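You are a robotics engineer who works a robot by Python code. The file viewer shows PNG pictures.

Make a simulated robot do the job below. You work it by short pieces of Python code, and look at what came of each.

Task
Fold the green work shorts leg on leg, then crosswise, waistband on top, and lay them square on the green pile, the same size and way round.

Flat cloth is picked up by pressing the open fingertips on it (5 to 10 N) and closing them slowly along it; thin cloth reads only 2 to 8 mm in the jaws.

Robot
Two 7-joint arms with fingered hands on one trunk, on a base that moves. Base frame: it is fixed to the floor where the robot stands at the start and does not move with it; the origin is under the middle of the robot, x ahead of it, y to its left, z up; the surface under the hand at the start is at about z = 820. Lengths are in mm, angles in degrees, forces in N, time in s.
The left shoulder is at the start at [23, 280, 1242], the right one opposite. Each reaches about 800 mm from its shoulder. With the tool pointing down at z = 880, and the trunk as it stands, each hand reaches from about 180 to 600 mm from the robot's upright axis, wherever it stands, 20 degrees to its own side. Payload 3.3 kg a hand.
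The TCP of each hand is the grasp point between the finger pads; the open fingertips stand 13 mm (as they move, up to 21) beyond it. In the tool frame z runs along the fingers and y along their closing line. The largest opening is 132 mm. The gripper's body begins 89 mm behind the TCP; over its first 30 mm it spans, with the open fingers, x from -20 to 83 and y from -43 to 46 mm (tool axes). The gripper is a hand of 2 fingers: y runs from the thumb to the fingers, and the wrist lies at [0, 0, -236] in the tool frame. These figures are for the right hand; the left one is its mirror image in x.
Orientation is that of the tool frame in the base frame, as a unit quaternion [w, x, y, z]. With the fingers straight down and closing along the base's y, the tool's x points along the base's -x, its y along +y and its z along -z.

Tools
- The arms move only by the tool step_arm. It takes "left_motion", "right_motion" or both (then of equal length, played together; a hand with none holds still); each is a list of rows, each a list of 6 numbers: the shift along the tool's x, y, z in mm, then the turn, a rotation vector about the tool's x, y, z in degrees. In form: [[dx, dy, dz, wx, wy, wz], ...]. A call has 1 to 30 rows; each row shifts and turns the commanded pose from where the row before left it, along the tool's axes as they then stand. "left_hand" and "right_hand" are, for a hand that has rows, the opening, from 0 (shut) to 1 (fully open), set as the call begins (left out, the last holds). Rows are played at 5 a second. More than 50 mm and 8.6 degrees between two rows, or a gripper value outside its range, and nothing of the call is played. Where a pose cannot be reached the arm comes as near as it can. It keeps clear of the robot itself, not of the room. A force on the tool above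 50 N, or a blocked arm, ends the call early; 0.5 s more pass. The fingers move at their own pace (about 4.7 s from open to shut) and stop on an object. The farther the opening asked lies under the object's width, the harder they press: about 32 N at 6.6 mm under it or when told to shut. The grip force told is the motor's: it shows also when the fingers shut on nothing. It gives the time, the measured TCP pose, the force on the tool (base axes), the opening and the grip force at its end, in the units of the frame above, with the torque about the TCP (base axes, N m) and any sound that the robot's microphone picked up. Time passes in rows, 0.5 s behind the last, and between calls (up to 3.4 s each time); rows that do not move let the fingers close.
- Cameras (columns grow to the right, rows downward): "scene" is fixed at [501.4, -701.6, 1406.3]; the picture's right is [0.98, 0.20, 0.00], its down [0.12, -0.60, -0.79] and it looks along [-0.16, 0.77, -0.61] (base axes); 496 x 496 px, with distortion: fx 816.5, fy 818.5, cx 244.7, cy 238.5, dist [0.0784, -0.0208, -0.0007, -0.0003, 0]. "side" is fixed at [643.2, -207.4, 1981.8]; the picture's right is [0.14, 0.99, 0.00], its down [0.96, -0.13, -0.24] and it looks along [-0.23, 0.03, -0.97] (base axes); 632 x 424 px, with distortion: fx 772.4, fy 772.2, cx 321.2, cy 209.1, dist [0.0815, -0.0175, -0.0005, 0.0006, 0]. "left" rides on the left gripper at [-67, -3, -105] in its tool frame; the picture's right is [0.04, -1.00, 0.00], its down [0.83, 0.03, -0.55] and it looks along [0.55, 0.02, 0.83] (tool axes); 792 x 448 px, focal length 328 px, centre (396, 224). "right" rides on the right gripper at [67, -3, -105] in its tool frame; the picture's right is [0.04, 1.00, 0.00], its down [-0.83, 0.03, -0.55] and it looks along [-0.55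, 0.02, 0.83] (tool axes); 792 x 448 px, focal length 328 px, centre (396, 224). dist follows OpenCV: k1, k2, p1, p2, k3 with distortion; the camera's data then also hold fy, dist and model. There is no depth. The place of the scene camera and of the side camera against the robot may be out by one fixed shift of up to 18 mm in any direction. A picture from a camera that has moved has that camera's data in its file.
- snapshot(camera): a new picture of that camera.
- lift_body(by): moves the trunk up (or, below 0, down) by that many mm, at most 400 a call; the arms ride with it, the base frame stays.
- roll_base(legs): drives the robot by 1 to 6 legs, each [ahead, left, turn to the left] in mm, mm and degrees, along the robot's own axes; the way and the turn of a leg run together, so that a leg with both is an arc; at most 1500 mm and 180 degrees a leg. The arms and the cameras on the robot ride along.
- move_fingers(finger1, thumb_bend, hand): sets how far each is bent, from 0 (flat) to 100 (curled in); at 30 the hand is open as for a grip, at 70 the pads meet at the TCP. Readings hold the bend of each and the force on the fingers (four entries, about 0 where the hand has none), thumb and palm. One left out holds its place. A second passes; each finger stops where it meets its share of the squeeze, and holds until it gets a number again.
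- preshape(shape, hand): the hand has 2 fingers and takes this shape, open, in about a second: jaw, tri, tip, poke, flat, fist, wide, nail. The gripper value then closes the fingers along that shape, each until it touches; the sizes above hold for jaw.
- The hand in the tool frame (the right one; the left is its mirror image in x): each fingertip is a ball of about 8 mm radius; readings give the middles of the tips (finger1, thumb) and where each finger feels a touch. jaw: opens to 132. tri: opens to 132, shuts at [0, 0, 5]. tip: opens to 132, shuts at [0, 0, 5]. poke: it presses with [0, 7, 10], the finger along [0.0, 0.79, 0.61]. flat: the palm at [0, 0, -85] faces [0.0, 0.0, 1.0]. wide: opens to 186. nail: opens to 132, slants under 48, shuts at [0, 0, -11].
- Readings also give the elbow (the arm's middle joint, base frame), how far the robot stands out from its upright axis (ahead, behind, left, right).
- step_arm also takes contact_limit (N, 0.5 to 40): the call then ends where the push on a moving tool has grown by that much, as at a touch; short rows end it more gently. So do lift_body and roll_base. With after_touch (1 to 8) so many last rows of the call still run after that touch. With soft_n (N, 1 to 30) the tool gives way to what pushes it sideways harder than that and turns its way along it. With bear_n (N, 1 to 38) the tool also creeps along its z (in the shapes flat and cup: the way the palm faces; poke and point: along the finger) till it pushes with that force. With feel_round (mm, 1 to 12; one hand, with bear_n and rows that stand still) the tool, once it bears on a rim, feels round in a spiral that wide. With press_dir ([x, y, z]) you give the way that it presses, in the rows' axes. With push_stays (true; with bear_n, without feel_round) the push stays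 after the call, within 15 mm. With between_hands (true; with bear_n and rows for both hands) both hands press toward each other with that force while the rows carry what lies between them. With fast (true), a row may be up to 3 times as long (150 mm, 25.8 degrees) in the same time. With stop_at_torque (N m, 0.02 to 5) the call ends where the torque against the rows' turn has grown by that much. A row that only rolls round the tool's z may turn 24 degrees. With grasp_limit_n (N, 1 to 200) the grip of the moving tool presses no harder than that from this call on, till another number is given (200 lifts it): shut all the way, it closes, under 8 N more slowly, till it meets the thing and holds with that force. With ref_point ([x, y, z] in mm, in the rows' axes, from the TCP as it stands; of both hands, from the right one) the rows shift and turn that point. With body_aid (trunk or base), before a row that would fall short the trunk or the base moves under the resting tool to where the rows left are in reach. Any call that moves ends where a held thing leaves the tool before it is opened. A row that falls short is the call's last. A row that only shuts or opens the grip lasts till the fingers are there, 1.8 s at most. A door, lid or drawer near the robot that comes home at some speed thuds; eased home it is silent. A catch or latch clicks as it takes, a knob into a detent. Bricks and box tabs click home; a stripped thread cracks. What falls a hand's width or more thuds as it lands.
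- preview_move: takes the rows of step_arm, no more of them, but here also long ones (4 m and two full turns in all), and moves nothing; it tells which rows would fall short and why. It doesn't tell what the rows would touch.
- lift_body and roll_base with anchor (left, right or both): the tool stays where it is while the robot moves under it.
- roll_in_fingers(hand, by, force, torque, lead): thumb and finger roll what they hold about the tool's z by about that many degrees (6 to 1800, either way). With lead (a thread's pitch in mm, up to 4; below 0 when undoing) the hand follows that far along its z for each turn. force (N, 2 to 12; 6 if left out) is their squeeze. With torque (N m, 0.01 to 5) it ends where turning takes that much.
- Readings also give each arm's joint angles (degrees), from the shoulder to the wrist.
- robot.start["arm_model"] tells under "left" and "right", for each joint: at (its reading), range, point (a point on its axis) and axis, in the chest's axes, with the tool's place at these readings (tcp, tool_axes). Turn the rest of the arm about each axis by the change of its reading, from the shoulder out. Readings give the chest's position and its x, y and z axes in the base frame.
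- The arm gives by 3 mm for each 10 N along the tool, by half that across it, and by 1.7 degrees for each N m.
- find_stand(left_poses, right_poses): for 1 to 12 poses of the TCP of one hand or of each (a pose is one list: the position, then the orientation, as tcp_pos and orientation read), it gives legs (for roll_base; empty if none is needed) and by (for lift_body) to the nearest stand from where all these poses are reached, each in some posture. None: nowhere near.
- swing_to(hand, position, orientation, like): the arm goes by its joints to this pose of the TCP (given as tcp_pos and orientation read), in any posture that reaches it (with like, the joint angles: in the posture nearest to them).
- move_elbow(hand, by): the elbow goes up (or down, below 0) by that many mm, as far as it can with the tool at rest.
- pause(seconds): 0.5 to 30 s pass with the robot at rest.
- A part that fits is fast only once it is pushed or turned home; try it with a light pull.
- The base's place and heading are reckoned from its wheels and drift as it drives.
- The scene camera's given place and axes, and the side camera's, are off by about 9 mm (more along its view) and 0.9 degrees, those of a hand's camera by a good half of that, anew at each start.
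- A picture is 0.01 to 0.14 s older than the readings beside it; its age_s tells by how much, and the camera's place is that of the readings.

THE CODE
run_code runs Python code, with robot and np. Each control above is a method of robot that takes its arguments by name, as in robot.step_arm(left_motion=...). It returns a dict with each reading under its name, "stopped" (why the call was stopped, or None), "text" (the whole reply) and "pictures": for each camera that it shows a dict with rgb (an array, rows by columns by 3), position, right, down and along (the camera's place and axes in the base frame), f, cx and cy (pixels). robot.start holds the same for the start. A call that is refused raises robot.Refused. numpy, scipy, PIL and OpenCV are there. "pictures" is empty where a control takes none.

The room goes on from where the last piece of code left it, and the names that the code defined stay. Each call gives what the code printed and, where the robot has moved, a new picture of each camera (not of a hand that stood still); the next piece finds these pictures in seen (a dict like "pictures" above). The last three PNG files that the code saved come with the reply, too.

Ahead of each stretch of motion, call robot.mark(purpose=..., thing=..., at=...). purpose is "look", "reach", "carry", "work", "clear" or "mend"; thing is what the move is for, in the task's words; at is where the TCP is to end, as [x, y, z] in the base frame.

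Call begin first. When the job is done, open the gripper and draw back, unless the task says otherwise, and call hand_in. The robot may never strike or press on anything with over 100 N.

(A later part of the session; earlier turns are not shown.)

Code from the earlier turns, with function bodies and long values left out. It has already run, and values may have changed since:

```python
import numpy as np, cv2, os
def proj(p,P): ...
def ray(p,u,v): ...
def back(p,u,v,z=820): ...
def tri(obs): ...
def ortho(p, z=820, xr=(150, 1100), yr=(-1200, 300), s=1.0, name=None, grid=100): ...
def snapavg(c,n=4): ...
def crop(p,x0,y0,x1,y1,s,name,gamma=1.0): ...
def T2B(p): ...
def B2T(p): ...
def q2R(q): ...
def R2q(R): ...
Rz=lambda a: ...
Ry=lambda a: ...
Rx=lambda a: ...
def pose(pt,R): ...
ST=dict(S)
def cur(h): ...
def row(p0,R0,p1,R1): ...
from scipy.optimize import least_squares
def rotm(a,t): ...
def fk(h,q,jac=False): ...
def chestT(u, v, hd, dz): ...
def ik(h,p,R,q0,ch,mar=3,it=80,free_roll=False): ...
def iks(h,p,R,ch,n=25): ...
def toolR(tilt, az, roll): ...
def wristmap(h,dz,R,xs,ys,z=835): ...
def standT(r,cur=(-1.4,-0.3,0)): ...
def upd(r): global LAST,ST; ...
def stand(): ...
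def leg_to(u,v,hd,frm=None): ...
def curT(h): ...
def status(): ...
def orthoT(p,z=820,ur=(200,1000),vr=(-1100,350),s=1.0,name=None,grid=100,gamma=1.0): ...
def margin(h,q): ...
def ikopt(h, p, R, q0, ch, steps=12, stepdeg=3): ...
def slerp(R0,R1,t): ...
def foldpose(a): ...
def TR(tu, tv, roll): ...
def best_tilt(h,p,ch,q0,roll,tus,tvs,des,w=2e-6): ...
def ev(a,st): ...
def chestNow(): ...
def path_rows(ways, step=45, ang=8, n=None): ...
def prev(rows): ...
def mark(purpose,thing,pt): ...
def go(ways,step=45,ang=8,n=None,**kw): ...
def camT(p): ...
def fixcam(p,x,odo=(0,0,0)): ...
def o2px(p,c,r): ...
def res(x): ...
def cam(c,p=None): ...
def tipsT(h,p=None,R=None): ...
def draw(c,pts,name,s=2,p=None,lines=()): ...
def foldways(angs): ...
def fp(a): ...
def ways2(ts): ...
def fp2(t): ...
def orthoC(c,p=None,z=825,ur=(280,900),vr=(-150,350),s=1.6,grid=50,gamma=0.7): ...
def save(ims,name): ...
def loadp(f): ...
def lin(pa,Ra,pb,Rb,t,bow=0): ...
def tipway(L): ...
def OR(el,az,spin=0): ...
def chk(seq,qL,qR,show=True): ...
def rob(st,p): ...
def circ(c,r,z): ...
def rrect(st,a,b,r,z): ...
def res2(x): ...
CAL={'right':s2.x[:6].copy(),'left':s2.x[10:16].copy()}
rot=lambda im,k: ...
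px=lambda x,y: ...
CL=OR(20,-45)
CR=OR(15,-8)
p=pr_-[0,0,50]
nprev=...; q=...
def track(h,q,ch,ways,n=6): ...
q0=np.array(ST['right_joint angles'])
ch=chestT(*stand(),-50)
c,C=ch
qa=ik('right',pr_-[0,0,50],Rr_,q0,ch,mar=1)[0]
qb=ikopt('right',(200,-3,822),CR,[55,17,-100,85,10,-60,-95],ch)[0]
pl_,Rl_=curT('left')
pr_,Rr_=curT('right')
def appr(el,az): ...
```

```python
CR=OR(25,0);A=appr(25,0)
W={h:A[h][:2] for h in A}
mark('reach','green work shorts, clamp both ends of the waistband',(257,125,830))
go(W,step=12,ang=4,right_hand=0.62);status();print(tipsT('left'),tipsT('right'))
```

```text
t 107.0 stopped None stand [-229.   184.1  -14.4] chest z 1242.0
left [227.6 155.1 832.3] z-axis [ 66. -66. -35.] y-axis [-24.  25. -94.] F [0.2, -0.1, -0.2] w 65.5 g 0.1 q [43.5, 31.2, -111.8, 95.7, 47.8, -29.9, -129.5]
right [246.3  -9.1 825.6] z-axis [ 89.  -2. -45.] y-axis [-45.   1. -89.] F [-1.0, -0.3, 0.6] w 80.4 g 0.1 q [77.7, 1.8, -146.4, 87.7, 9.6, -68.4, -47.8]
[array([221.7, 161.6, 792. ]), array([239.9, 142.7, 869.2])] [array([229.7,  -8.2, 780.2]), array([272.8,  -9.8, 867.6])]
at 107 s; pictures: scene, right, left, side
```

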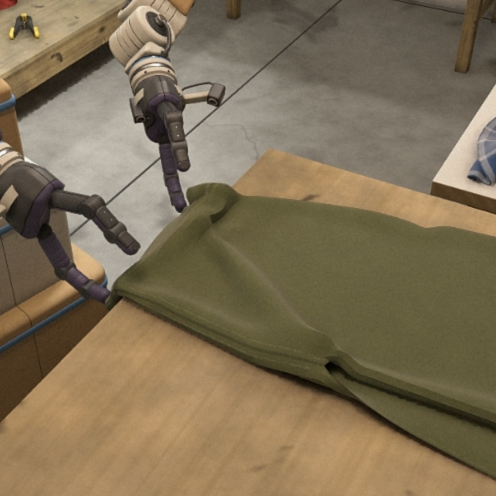

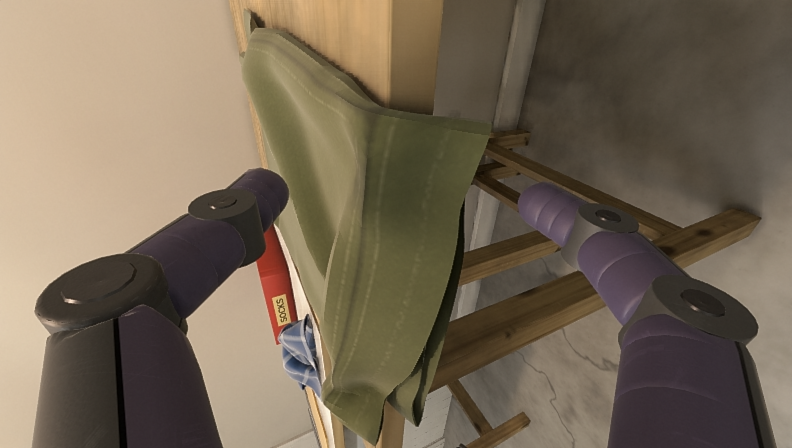

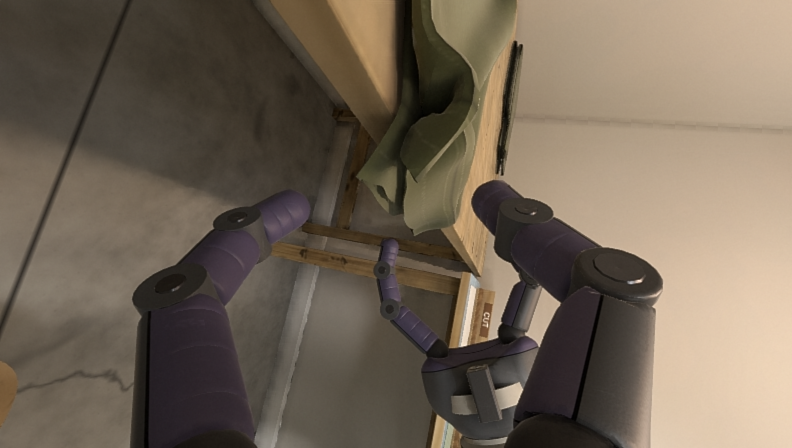

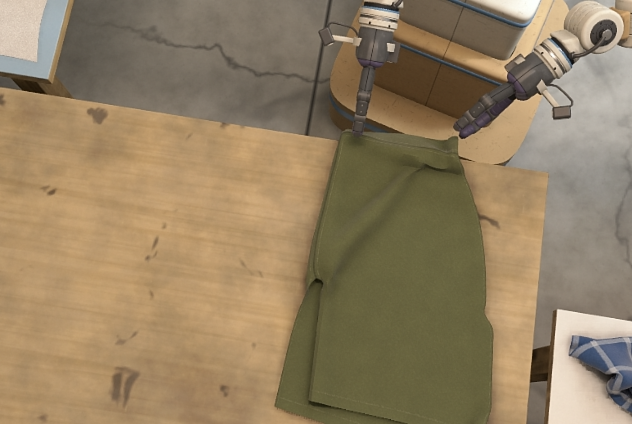

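```python
c2=cam('right');d=ray(c2,391,50);c=c2['position'];print('edge',c+d*(821-c[2])/d[2]);d=ray(c2,438,50);print('slab bottom',c+d*(271-c[0])/d[0])
W={h:A[h][2:] for h in A};W['left']=[((257,124,830),CL)]
go(W,step=9,ang=4);status();print(tipsT('left'),tipsT('right'))
```

```text
edge [268.6 -54.5 821. ]
slab bottom [271.  -54.2 801.2]
t 108.4 stopped None stand [-229.   184.1  -14.4] chest z 1241.6
left [257.4 123.6 829.7] z-axis [ 67. -66. -35.] y-axis [-25.  24. -94.] F [0.6, 0.4, -0.1] w 65.5 g 0.0 q [45.5, 25.7, -108.4, 87.3, 40.8, -30.0, -123.3]
right [271.4 -10.3 824.4] z-axis [ 90.  -0. -43.] y-axis [-43.   1. -90.] F [-0.9, -0.3, 0.4] w 80.4 g 0.0 q [76.6, 1.4, -146.8, 81.2, 12.8, -63.1, -50.4]
[array([251.3, 130.1, 789.4]), array([269.9, 111.4, 866.5])] [array([255.9,  -9.7, 778.6]), array([296.8, -10.6, 867. ])]
at 108 s; pictures: scene, right, left, side
```

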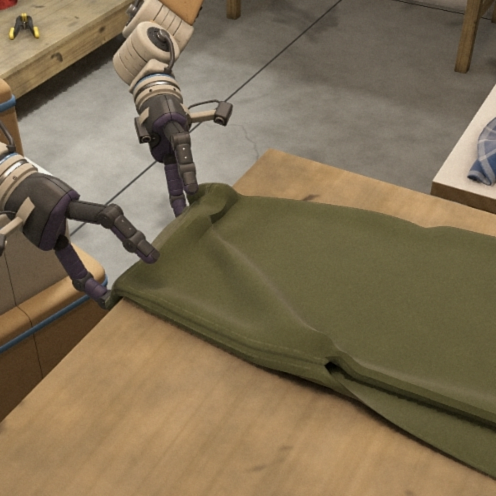

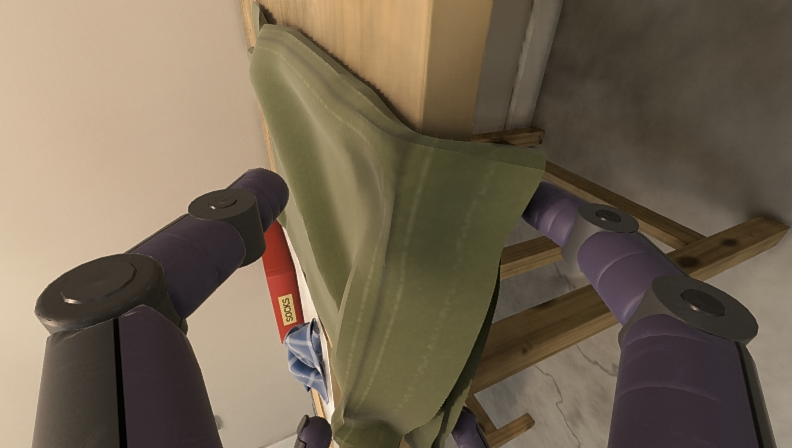

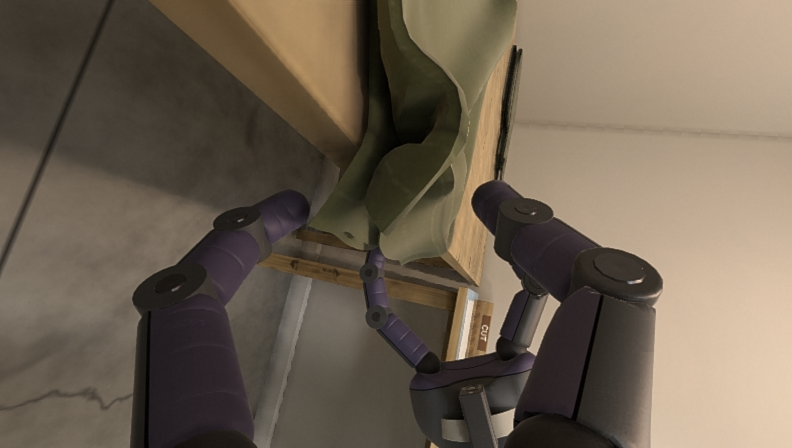

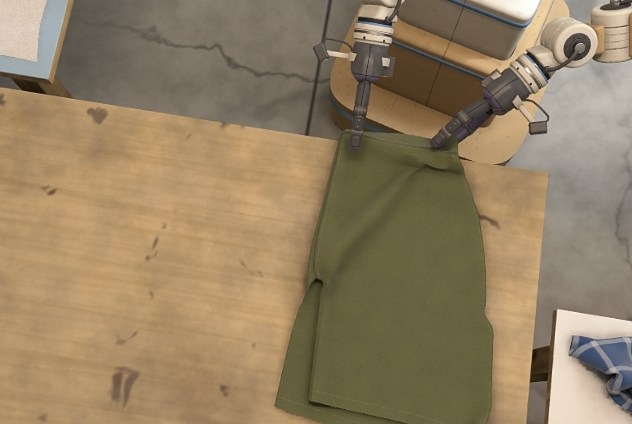

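```python
W={'left':[((258,124,839),CL),((258,124,839),CL)],'right':[((257,-10,835),CR),((257,-10,835),CR)]}
mark('work','green work shorts, clamp both ends of the waistband',(258,124,839))
go(W,n=[11,5],left_hand=0,right_hand=0);status();print(tipsT('left'),tipsT('right'))
```

```text
t 112.1 stopped None stand [-229.   184.1  -14.4] chest z 1242.1
left [257.6 124.5 838.4] z-axis [ 66. -67. -34.] y-axis [-24.  24. -94.] F [0.4, 0.3, -0.2] w 0.0 g 32.2 q [46.4, 26.8, -108.3, 89.2, 40.3, -30.0, -123.3]
right [256.4 -10.3 834.6] z-axis [ 91.  -0. -42.] y-axis [-42.   0. -91.] F [-2.6, 0.3, 0.2] w 0.0 g 31.8 q [71.1, 8.5, -139.5, 85.4, 29.4, -63.9, -75.2]
[array([260.9, 122.2, 828.3]), array([263.7, 119. , 844.6])] [array([256. ,  -9.9, 819.9]), array([262. , -10.6, 836.8])]
at 112 s; pictures: scene, right, left, side
```

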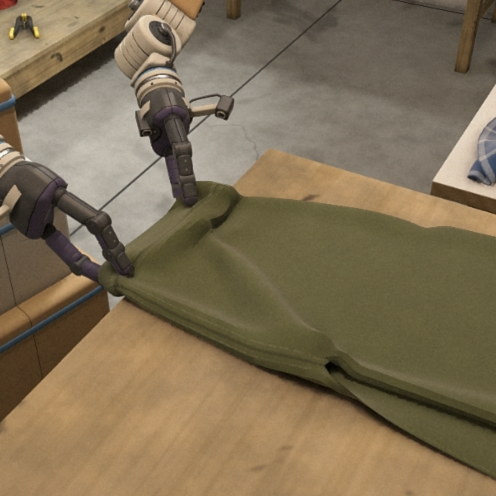

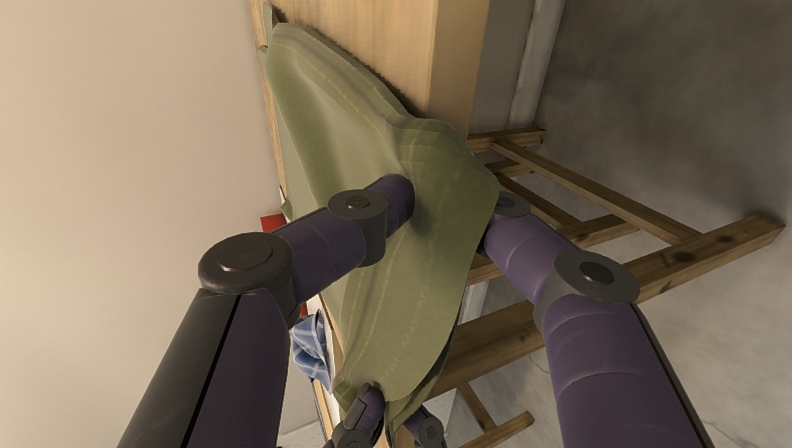

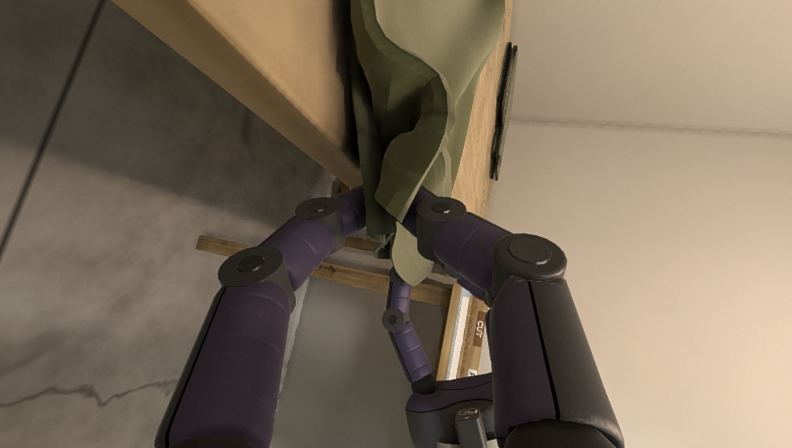

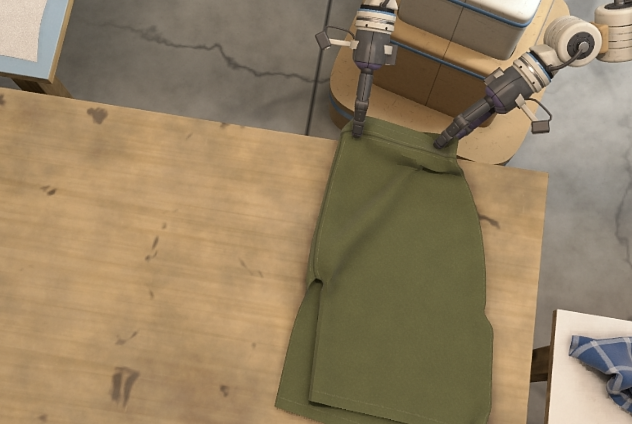

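```python
mark('carry','green work shorts, lift by the waistband',(290,122,960))
W={'left':[((257,124,855),CL),((292,124,960),OR(25,-45))],'right':[((255,-10,851),CR),((286,-10,962),OR(27,-3))]}
r=prev(path_rows(W,n=[2,6]))
go(W,n=[2,6]);status()
```

```text
rows 8 | every row is in reach
left fingertips at the last pose, as now bent (base frame): [[316.0, 34.0, 950.0], [319.0, 28.0, 966.0]]
right fingertips at the last pose, as now bent (base frame): [[271.0, -91.0, 948.0], [277.0, -93.0, 963.0]]
t 114.4 stopped None stand [-229.   184.1  -14.4] chest z 1241.4
left [291.7 124.4 961. ] z-axis [ 64. -64. -42.] y-axis [-29.  30. -91.] F [0.5, -0.2, -1.0] w 0.0 g 32.1 q [65.2, 36.0, -98.0, 110.5, 7.6, -47.1, -105.2]
right [286.7  -9.6 962.1] z-axis [ 89.  -5. -45.] y-axis [-45.   2. -89.] F [-0.4, 0.0, 0.1] w 0.0 g 31.4 q [70.1, 21.3, -98.4, 102.3, -5.1, -70.0, -82.3]
at 114 s; pictures: scene, right, left, side
```

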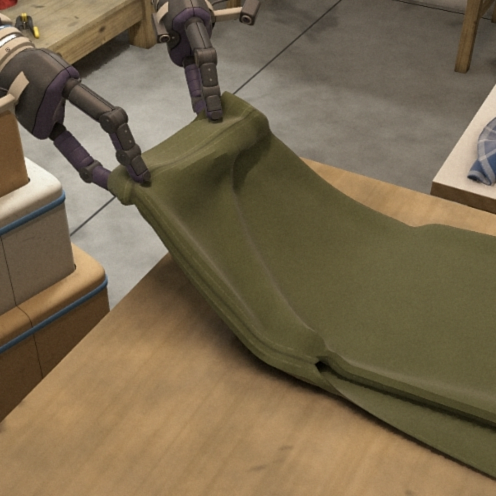

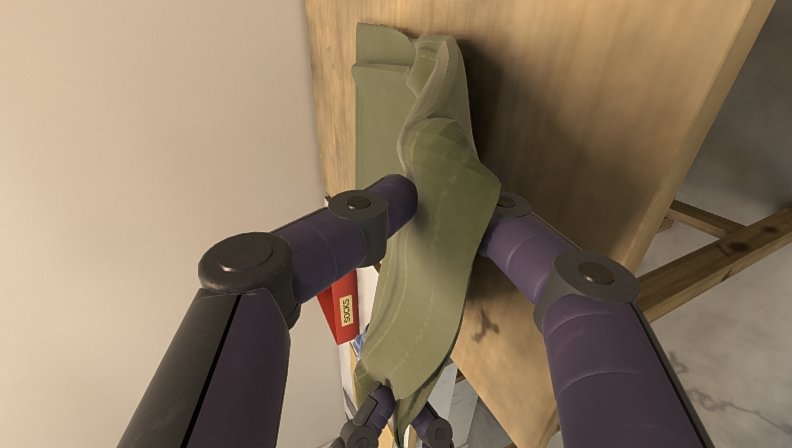

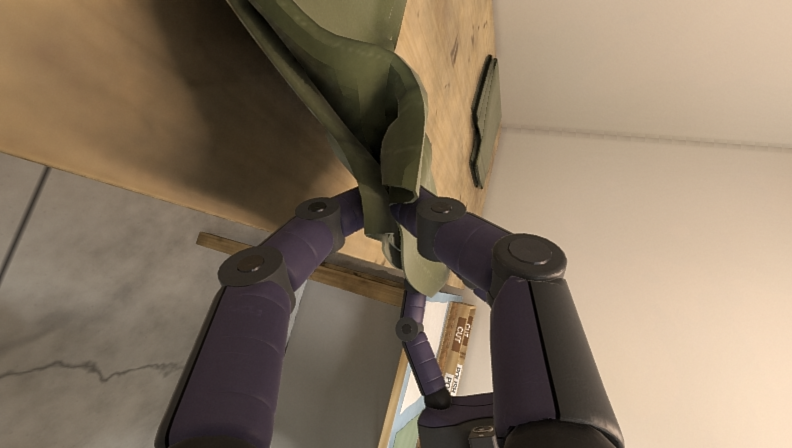

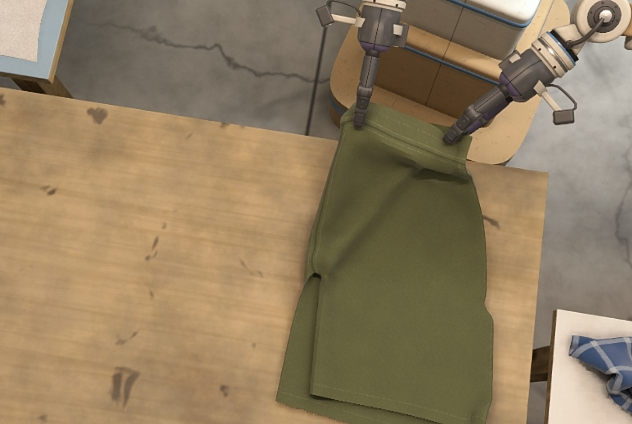

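```python
W={'left':[((345,124,1090),OR(22,-45)),((380,124,1220),OR(16,-45)),((395,124,1350),OR(10,-45))],'right':[((342,-10,1086),OR(22,-5)),((380,-10,1214),OR(16,-5)),((395,-10,1343),OR(10,-5))]}
r=prev(path_rows(W,step=20))
if 'every row' in r['text']:
    mark('carry','green work shorts, lift by the waistband',(395,124,1350))
    go(W,step=20);status()
```

```text
rows 21 | every row is in reach
left fingertips at the last pose, as now bent (base frame): [[417.0, 2.0, 1340.0], [418.0, 1.0, 1357.0]]
right fingertips at the last pose, as now bent (base frame): [[378.0, -124.0, 1330.0], [380.0, -125.0, 1346.0]]
t 122.1 stopped None stand [-229.   184.1  -14.4] chest z 1242.3
left [ 395.2  124.7 1349.2] z-axis [ 69. -70. -18.] y-axis [-13.  12. -98.] F [0.1, 0.1, -1.8] w 0.0 g 32.1 q [105.6, 32.8, -69.8, 92.0, -45.4, -23.7, -70.3]
right [ 393.9   -9.9 1343.7] z-axis [ 98.  -8. -17.] y-axis [-17.   2. -98.] F [-0.8, 0.0, -0.2] w 0.0 g 31.6 q [88.8, 1.9, -44.0, 76.8, -41.8, -69.2, -96.7]
at 122 s; pictures: scene, right, left, side
```

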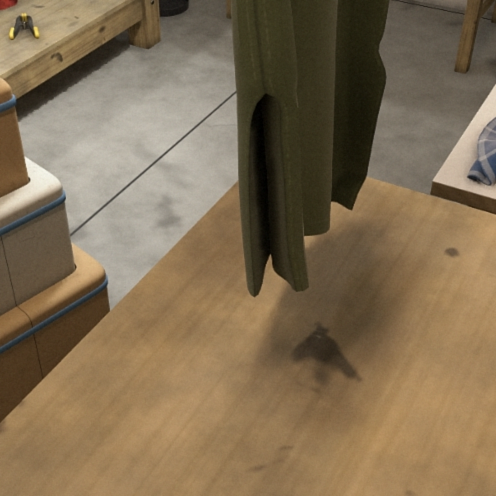

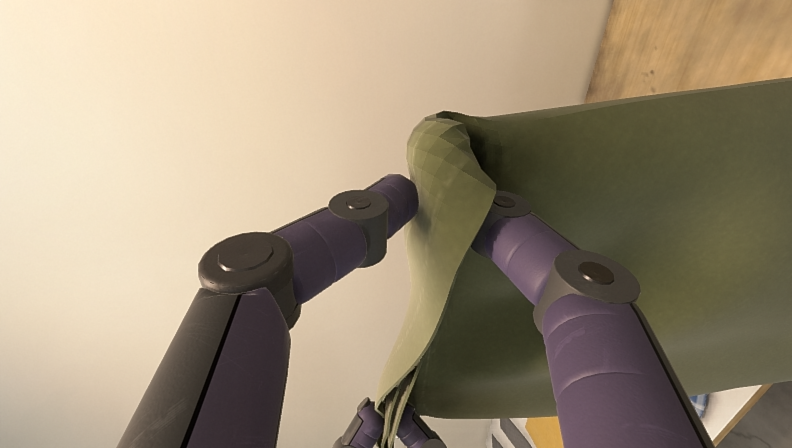

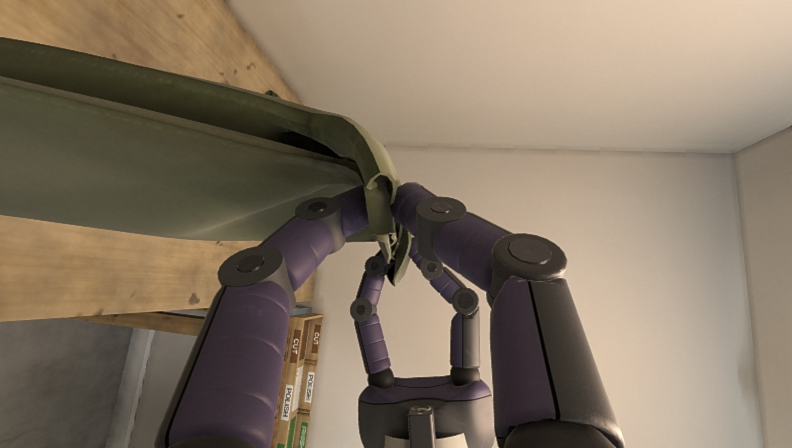

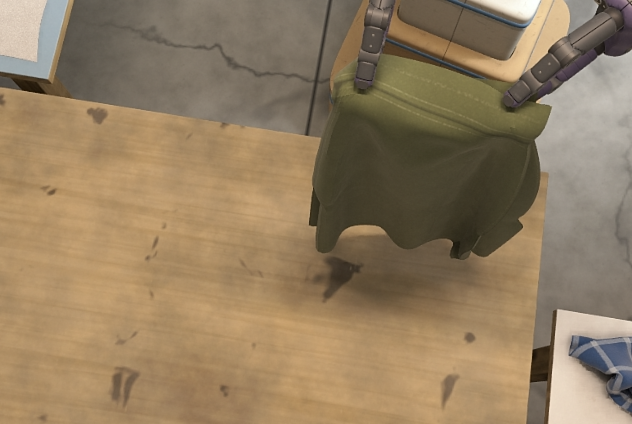

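```python
qs=snapavg('side');qc=snapavg('scene')
crop(qs,295,40,565,280,5,'c1.png',0.55);crop(qc,210,0,410,320,4,'c2.png',0.55)
```

```text
at 124 s; pictures: c1.png, c2.png
```

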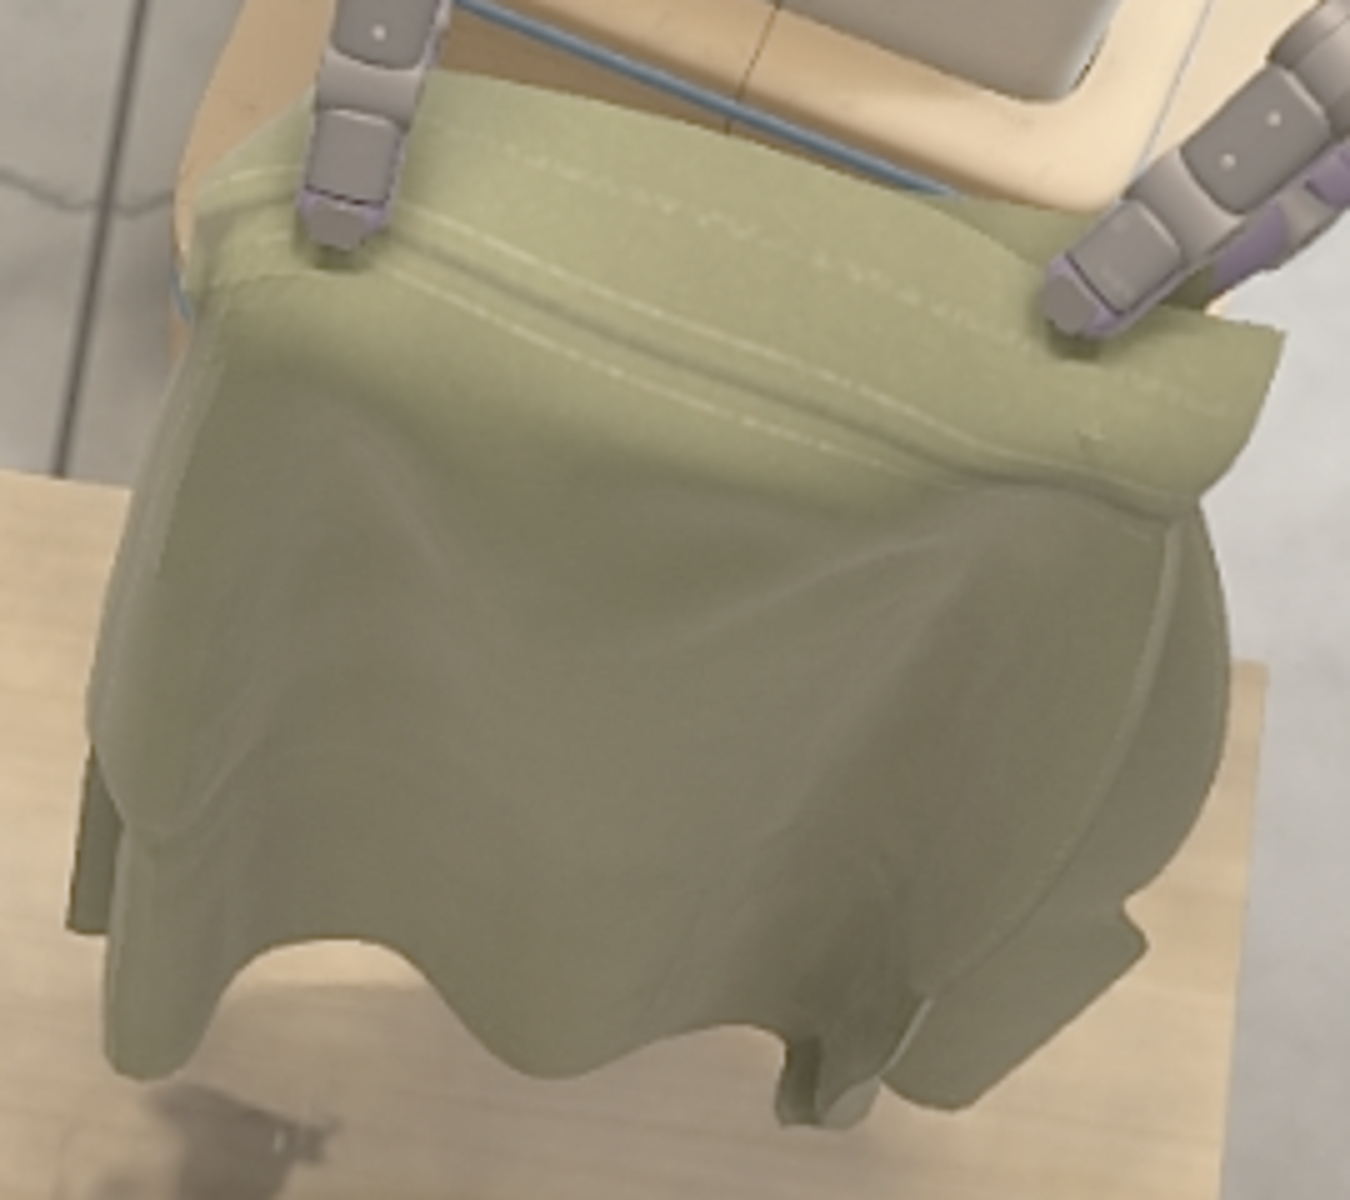

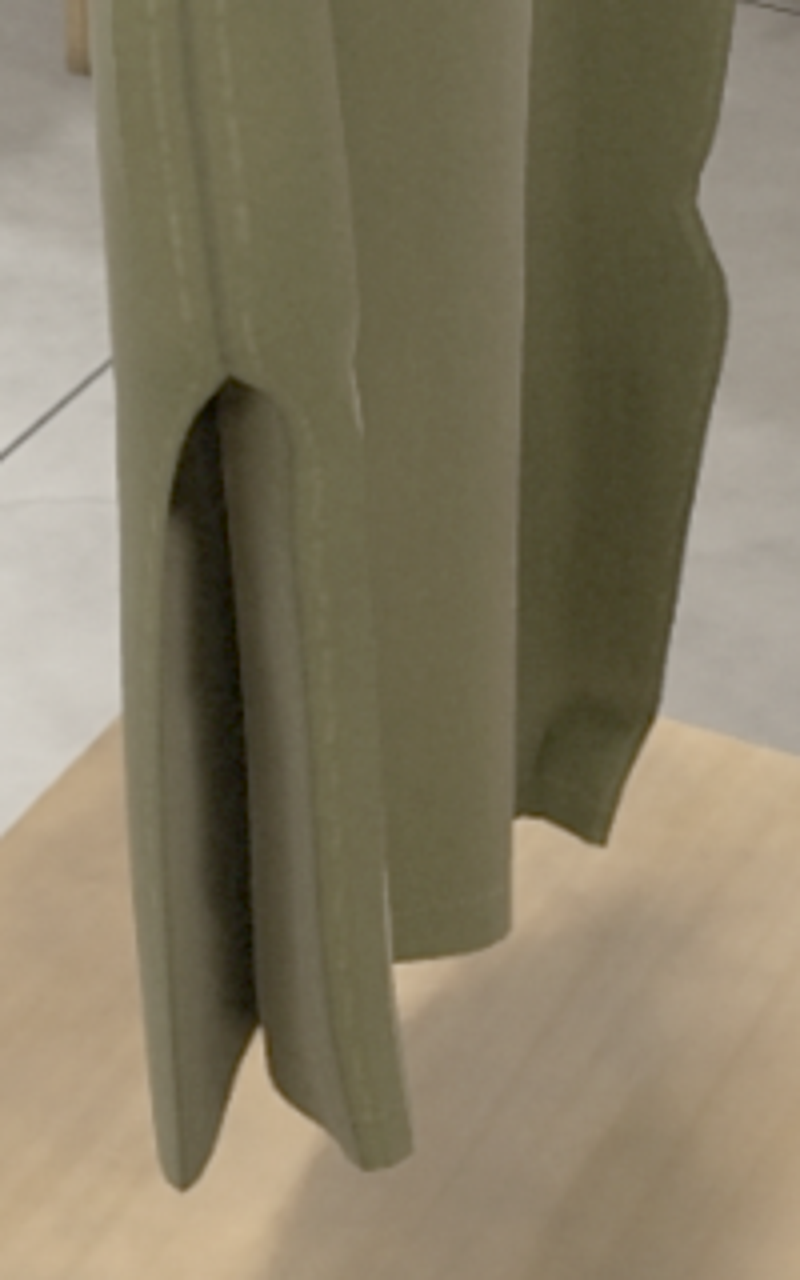

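```python
tl,tr=tipsT('left'),tipsT('right')
sideobs=[(tr[1],(365,81)),(tl[1],(512.5,97.5)),((270.9,288,821),(548,173)),((263.7,119,844.6),(440.5,143.5)),((262,-10.6,836.8),(358,132)),((296.8,-10.6,867),(356,143.5)),((269.9,111.4,866.5),(436,142.5))]
sceneobs=[((270.9,288,821),(271,149)),((263.7,119,844.6),(190,199)),((262,-10.6,836.8),(125,267)),((296.8,-10.6,867),(149,254)),((269.9,111.4,866.5),(190,187)),((229.7,-8.2,780.2),(101,294)),((272.8,-9.8,867.6),(130,245)),((221.7,161.6,792),(179,204)),((239.9,142.7,869.2),(181,163)),((291.5,-10,968),(142,175)),((298,118,967),(215,115))]
both=[((469,338),(451,252)),((352,266),(321,335))]
def r3(x):
    a,b=fixcam(camT(qs),x[:6]),fixcam(camT(qc),x[6:]);o=[]
    for P,uv in sideobs:o+=list((proj(a,P)-uv)/1.5)
    for P,uv in sceneobs:o+=list((proj(b,P)-uv)/2)
    u1,u2=both[0];o+=list((back(a,*u1,821)-back(b,*u2,821))[:2]/2)
    return np.r_[o,x[:3]/12,x[3:6]/0.7,x[6:9]/12,x[9:]/0.7]
s3=least_squares(r3,np.zeros(12));print(np.round(s3.x,1).tolist(),s3.fun)
a,b=fixcam(camT(qs),s3.x[:6]),fixcam(camT(qc),s3.x[6:])
ps_=lambda x,y:(295+x/5-.4,40+y/5-.4);pc_=lambda x,y:(210+x/4-.4,y/4-.4)
for n,u1,u2 in[('low inner',ps_(68,930),pc_(180,1190)),('top inner',ps_(115,1065),pc_(368,1168)),('top inner bulge',ps_(150,1078),pc_(412,1155)),('mid flute',ps_(548,1078),pc_(508,930)),('top outer',ps_(785,1120),pc_(606,845)),('crotch',ps_(100,765),pc_(231,375)),('notch',ps_(925,998),pc_(695,203))]:
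    print(n,tri([(a,*u1),(b,*u2)]))
print('low outer',[back(a,*ps_(960,1105),z) for z in(880,895)])
print(tl,tr)
```

```text
[8.9, 6.6, -5.7, 0.4, 0.1, -1.0, 3.2, 0.0, 8.1, -1.0, -0.0, -0.9] [-0.8 -1.   0.8  1.2 -1.8 -1.6  0.2  0.3  0.2 -0.5 -0.2  1.5  1.  -0.1 -3.4 -0.4  0.3 -0.4 -0.5 -0.1  0.4  0.7  0.6  0.2  2.2  0.4  0.3  1.   1.1  0.4  1.2
  0.8 -1.5 -2.2 -0.2 -1.  -0.1 -0.6  0.7  0.5 -0.5  0.6  0.2 -1.4  0.3  0.   0.7 -1.4 -0.  -1.3]
low inner (array([442.5, -57.7, 914.9]), [0.5541303181517487, 0.5541303181517694])
top inner (array([478.9, -37.8, 921.7]), [1.5705868462496377, 1.570586846249758])
top inner bulge (array([482.4, -27.2, 919.6]), [0.4217325218061949, 0.42173252180611015])
mid flute (array([458. ,  84.6, 895.4]), [0.19243961152743103, 0.19243961152731523])
top outer (array([455.3, 156.1, 874.7]), [1.4655854484142088, 1.4655854484142352])
crotch (array([ 444.3,  -47.9, 1109.1]), [1.5771269583024925, 1.577126958302413])
notch (array([ 456.4,  159.2, 1058.9]), [0.6349271053797397, 0.6349271053797337])
low outer [array([441.8, 204.2, 880. ]), array([445.1, 201.4, 895. ])]
[array([ 399.6,  121.3, 1339.9]), array([ 399.7,  120.4, 1355.4])] [array([ 397.4,   -9.8, 1329.4]), array([ 399.3,  -10.6, 1345.9])]
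at 124 s; pictures: none, as the robot has not moved
```

```python
FIX={'side':s3.x[:6].copy(),'scene':s3.x[6:].copy()};CAL.update(FIX)
c0=np.array([394,57,0.]);hv=Rz(17)@np.array([0,67,0.])
W={'left':[(c0+hv+[0,0,1360],OR(8,-41))],'right':[(c0-hv+[0,0,1334],OR(8,-7))]}
r=prev(path_rows(W,n=7))
mark('carry','green work shorts, level them for the pile',c0+hv+[0,0,1360])
go(W,n=7);status()
```

```text
rows 7 | every row is in reach
left fingertips at the last pose, as now bent (base frame): [[397.0, 4.0, 1350.0], [397.0, 4.0, 1368.0]]
right fingertips at the last pose, as now bent (base frame): [[398.0, -128.0, 1320.0], [399.0, -128.0, 1336.0]]
t 125.5 stopped None stand [-229.   184.1  -14.4] chest z 1242.3
left [ 374.1  120.6 1360.1] z-axis [ 75. -65. -13.] y-axis [-10.   9. -99.] F [0.9, -2.6, -3.1] w 0.0 g 32.3 q [107.1, 31.3, -69.5, 98.5, -49.1, -33.5, -62.8]
right [ 413.    -6.7 1334.2] z-axis [ 98. -12. -14.] y-axis [-14.   2. -99.] F [-1.3, 2.6, 1.1] w 0.0 g 31.7 q [91.1, 2.1, -54.4, 72.6, -31.3, -66.2, -96.5]
at 126 s; pictures: scene, right, left, side
```

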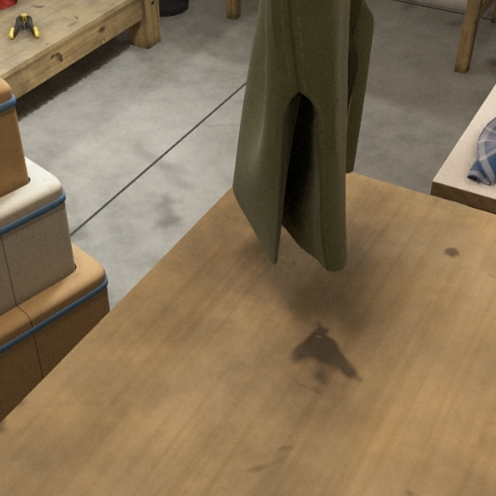

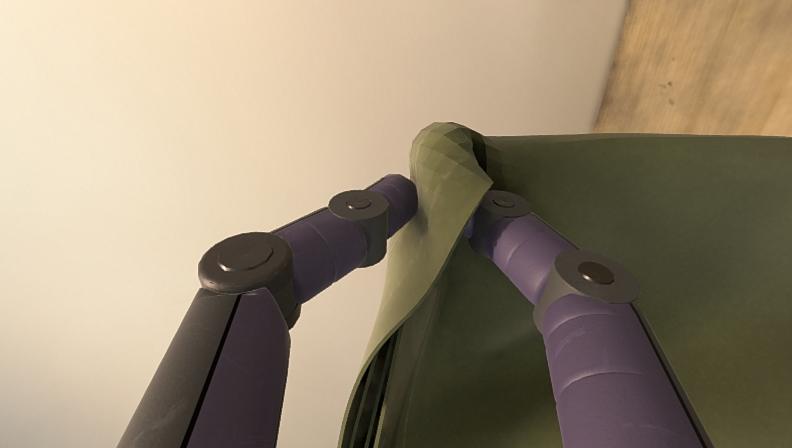

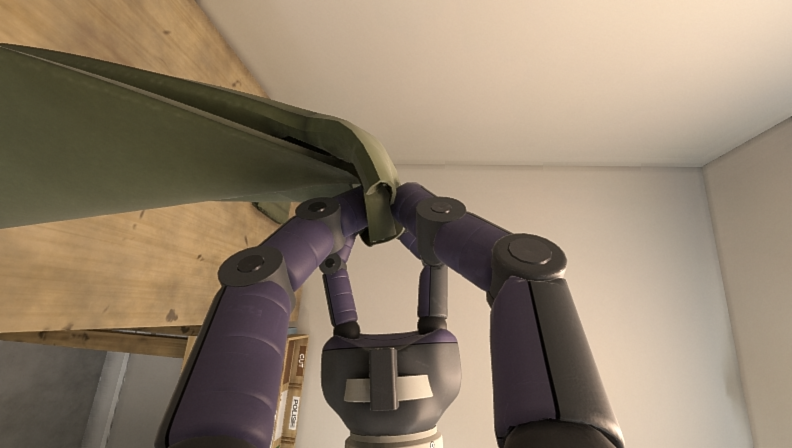

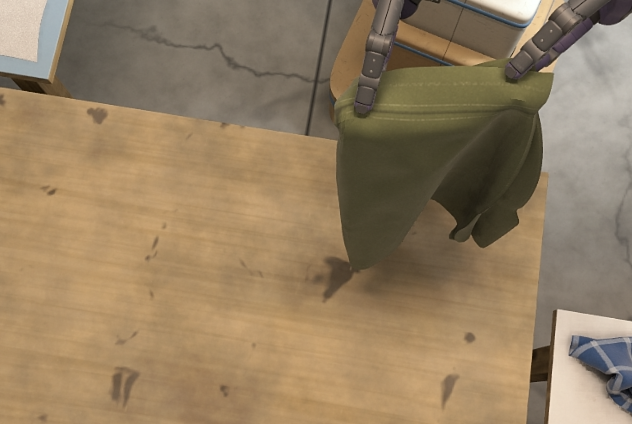

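```python
qs=snapavg('side');qc=snapavg('scene')
crop(qs,295,40,565,280,5,'c1.png',0.55);crop(qc,210,0,410,320,4,'c2.png',0.55)
```

```text
at 127 s; pictures: c1.png, c2.png
```

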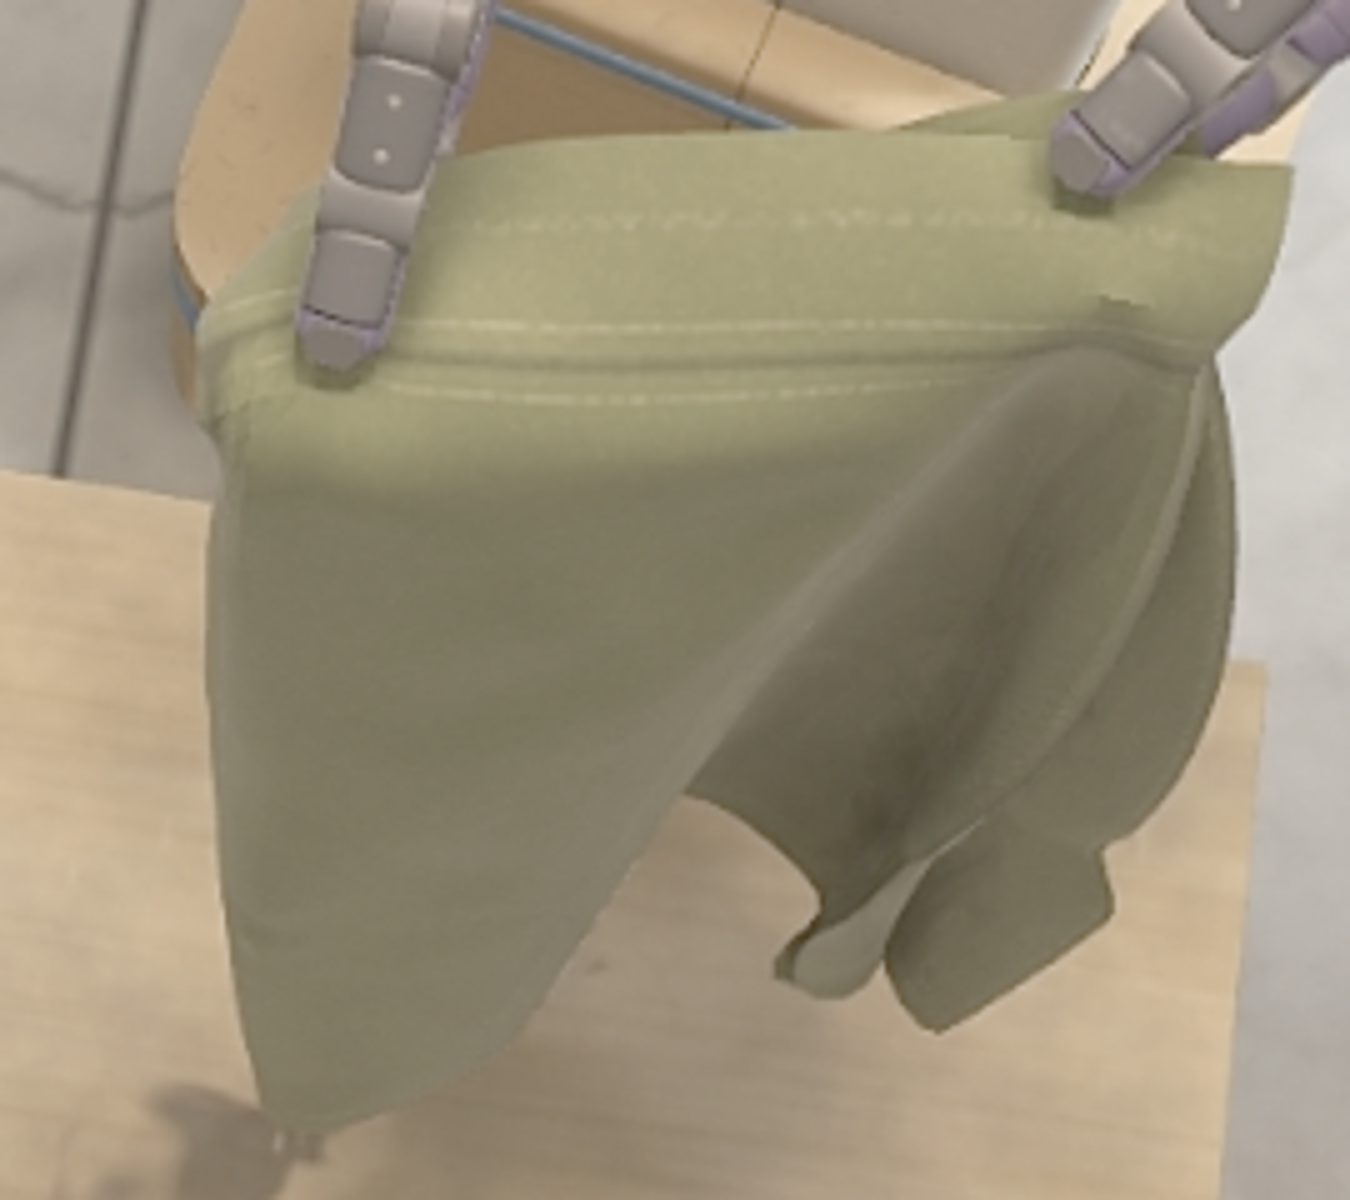

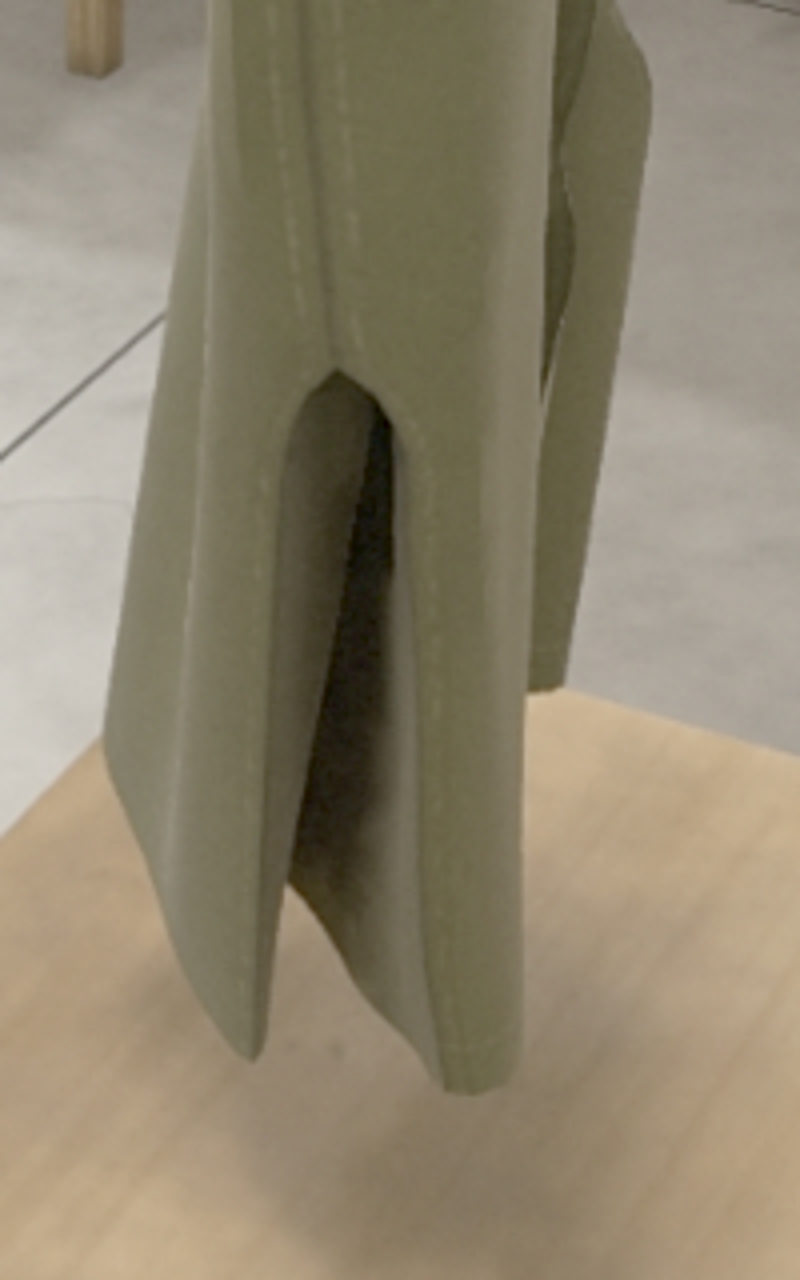

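```python
sP=(205,-222,-31)
def bestaz(h,p,ch,q0,els,azs,des):
    out=[]
    for el in els:
        for az in azs:
            q,e,a,pts=ikopt(h,p,OR(el,az),q0,ch,steps=6,stepdeg=6)
            if e<1.5:out.append((np.sum(1/(margin(h,q)+3)**2)+3e-6*((az-des)**2+(el-5)**2),el,az,round(margin(h,q).min()),q.round()))
    out.sort(key=lambda x:x[0]);return out[0][1:] if out else None
ch=chestT(*sP,-50)
for u,z in((330,1290),(400,1290),(470,1270),(560,1150),(680,1050),(790,1230),(805,1165),(815,1150),(612,880)):
    print(u,z,'L',bestaz('left',(u,-660,z+10),ch,[100,-5,-80,60,-25,-35,-75],(0,10,20) if z>900 else(25,35,45),(-50,-58,-66,-75,-85,-95,-105),-45),'R',bestaz('right',(u,-792,z),ch,[95,35,-70,80,-30,-45,-85],(0,10,20)if z>900 else(25,35,45),(-10,-24,-35,-50),0))
```

```text
330 1290 L (0, -105, 10, array([115., -13., -88.,  85.,  -9., -23., -64.])) R (10, -10, 20, array([ 81., 109., -41., 124., -38.,  15., -68.]))
400 1290 L (0, -95, 14, array([113.,  -9., -86.,  86., -15., -29., -65.])) R (10, -10, 24, array([ 68.,  89., -22., 120., -51.,   2., -69.]))
470 1270 L (0, -85, 17, array([105.,  -6., -83.,  86., -17., -37., -72.])) R (0, -10, 24, array([ 60.,  81., -32., 120., -28., -13., -80.]))
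560 1150 L (0, -75, 20, array([ 85.,  -3., -91.,  83.,   7., -42., -98.])) R (0, -10, 35, array([  53.,   64.,  -49.,  109.,   -6.,  -19., -104.]))
680 1050 L (10, -66, 20, array([  76.,   -3.,  -86.,   62.,   -0.,  -31., -102.])) R (10, -10, 65, array([  70.,   42.,  -74.,   78.,   -4.,  -14., -104.]))
790 1230 L (0, -58, 12, array([ 97., -11., -90.,  33.,  -6., -17., -86.])) R (0, -10, 33, array([ 93.,  16., -78.,  35.,  -9.,   1., -99.]))
805 1165 L (0, -58, 10, array([ 90., -13., -95.,  26.,   2., -12., -86.])) R (0, -24, 30, array([ 86.,   8., -85.,  32.,   3., -17., -96.]))
815 1150 L None R None
612 880 L (25, -75, 12, array([  64.,  -11.,  -88.,   48.,   -6.,  -20., -108.])) R (25, -10, 66, array([  57.,   45.,  -78.,   77.,   -4.,  -12., -106.]))
at 127 s; pictures: none, as the robot has not moved
```

```python
status()
print(stand())
ps={c:snapavg(c,2) for c in ('scene','side','left','right')}
from PIL import Image
for c in ('scene','side'):
    Image.fromarray(ps[c]['rgb'].astype(np.uint8)).save(c+'_now.png')
```

```text
t 125.5 stopped None stand [-229.   184.1  -14.4] chest z 1242.3
left [ 374.1  120.6 1360.1] z-axis [ 75. -65. -13.] y-axis [-10.   9. -99.] F [0.9, -2.6, -3.1] w 0.0 g 32.3 q [107.1, 31.3, -69.5, 98.5, -49.1, -33.5, -62.8]
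right [ 413.    -6.7 1334.2] z-axis [ 98. -12. -14.] y-axis [-14.   2. -99.] F [-1.3, 2.6, 1.1] w 0.0 g 31.7 q [91.1, 2.1, -54.4, 72.6, -31.3, -66.2, -96.5]
(np.float64(-228.95164499787566), np.float64(184.07203549905867), np.float64(-14.400000000000002))
at 127 s; pictures: scene_now.png, side_now.png
```

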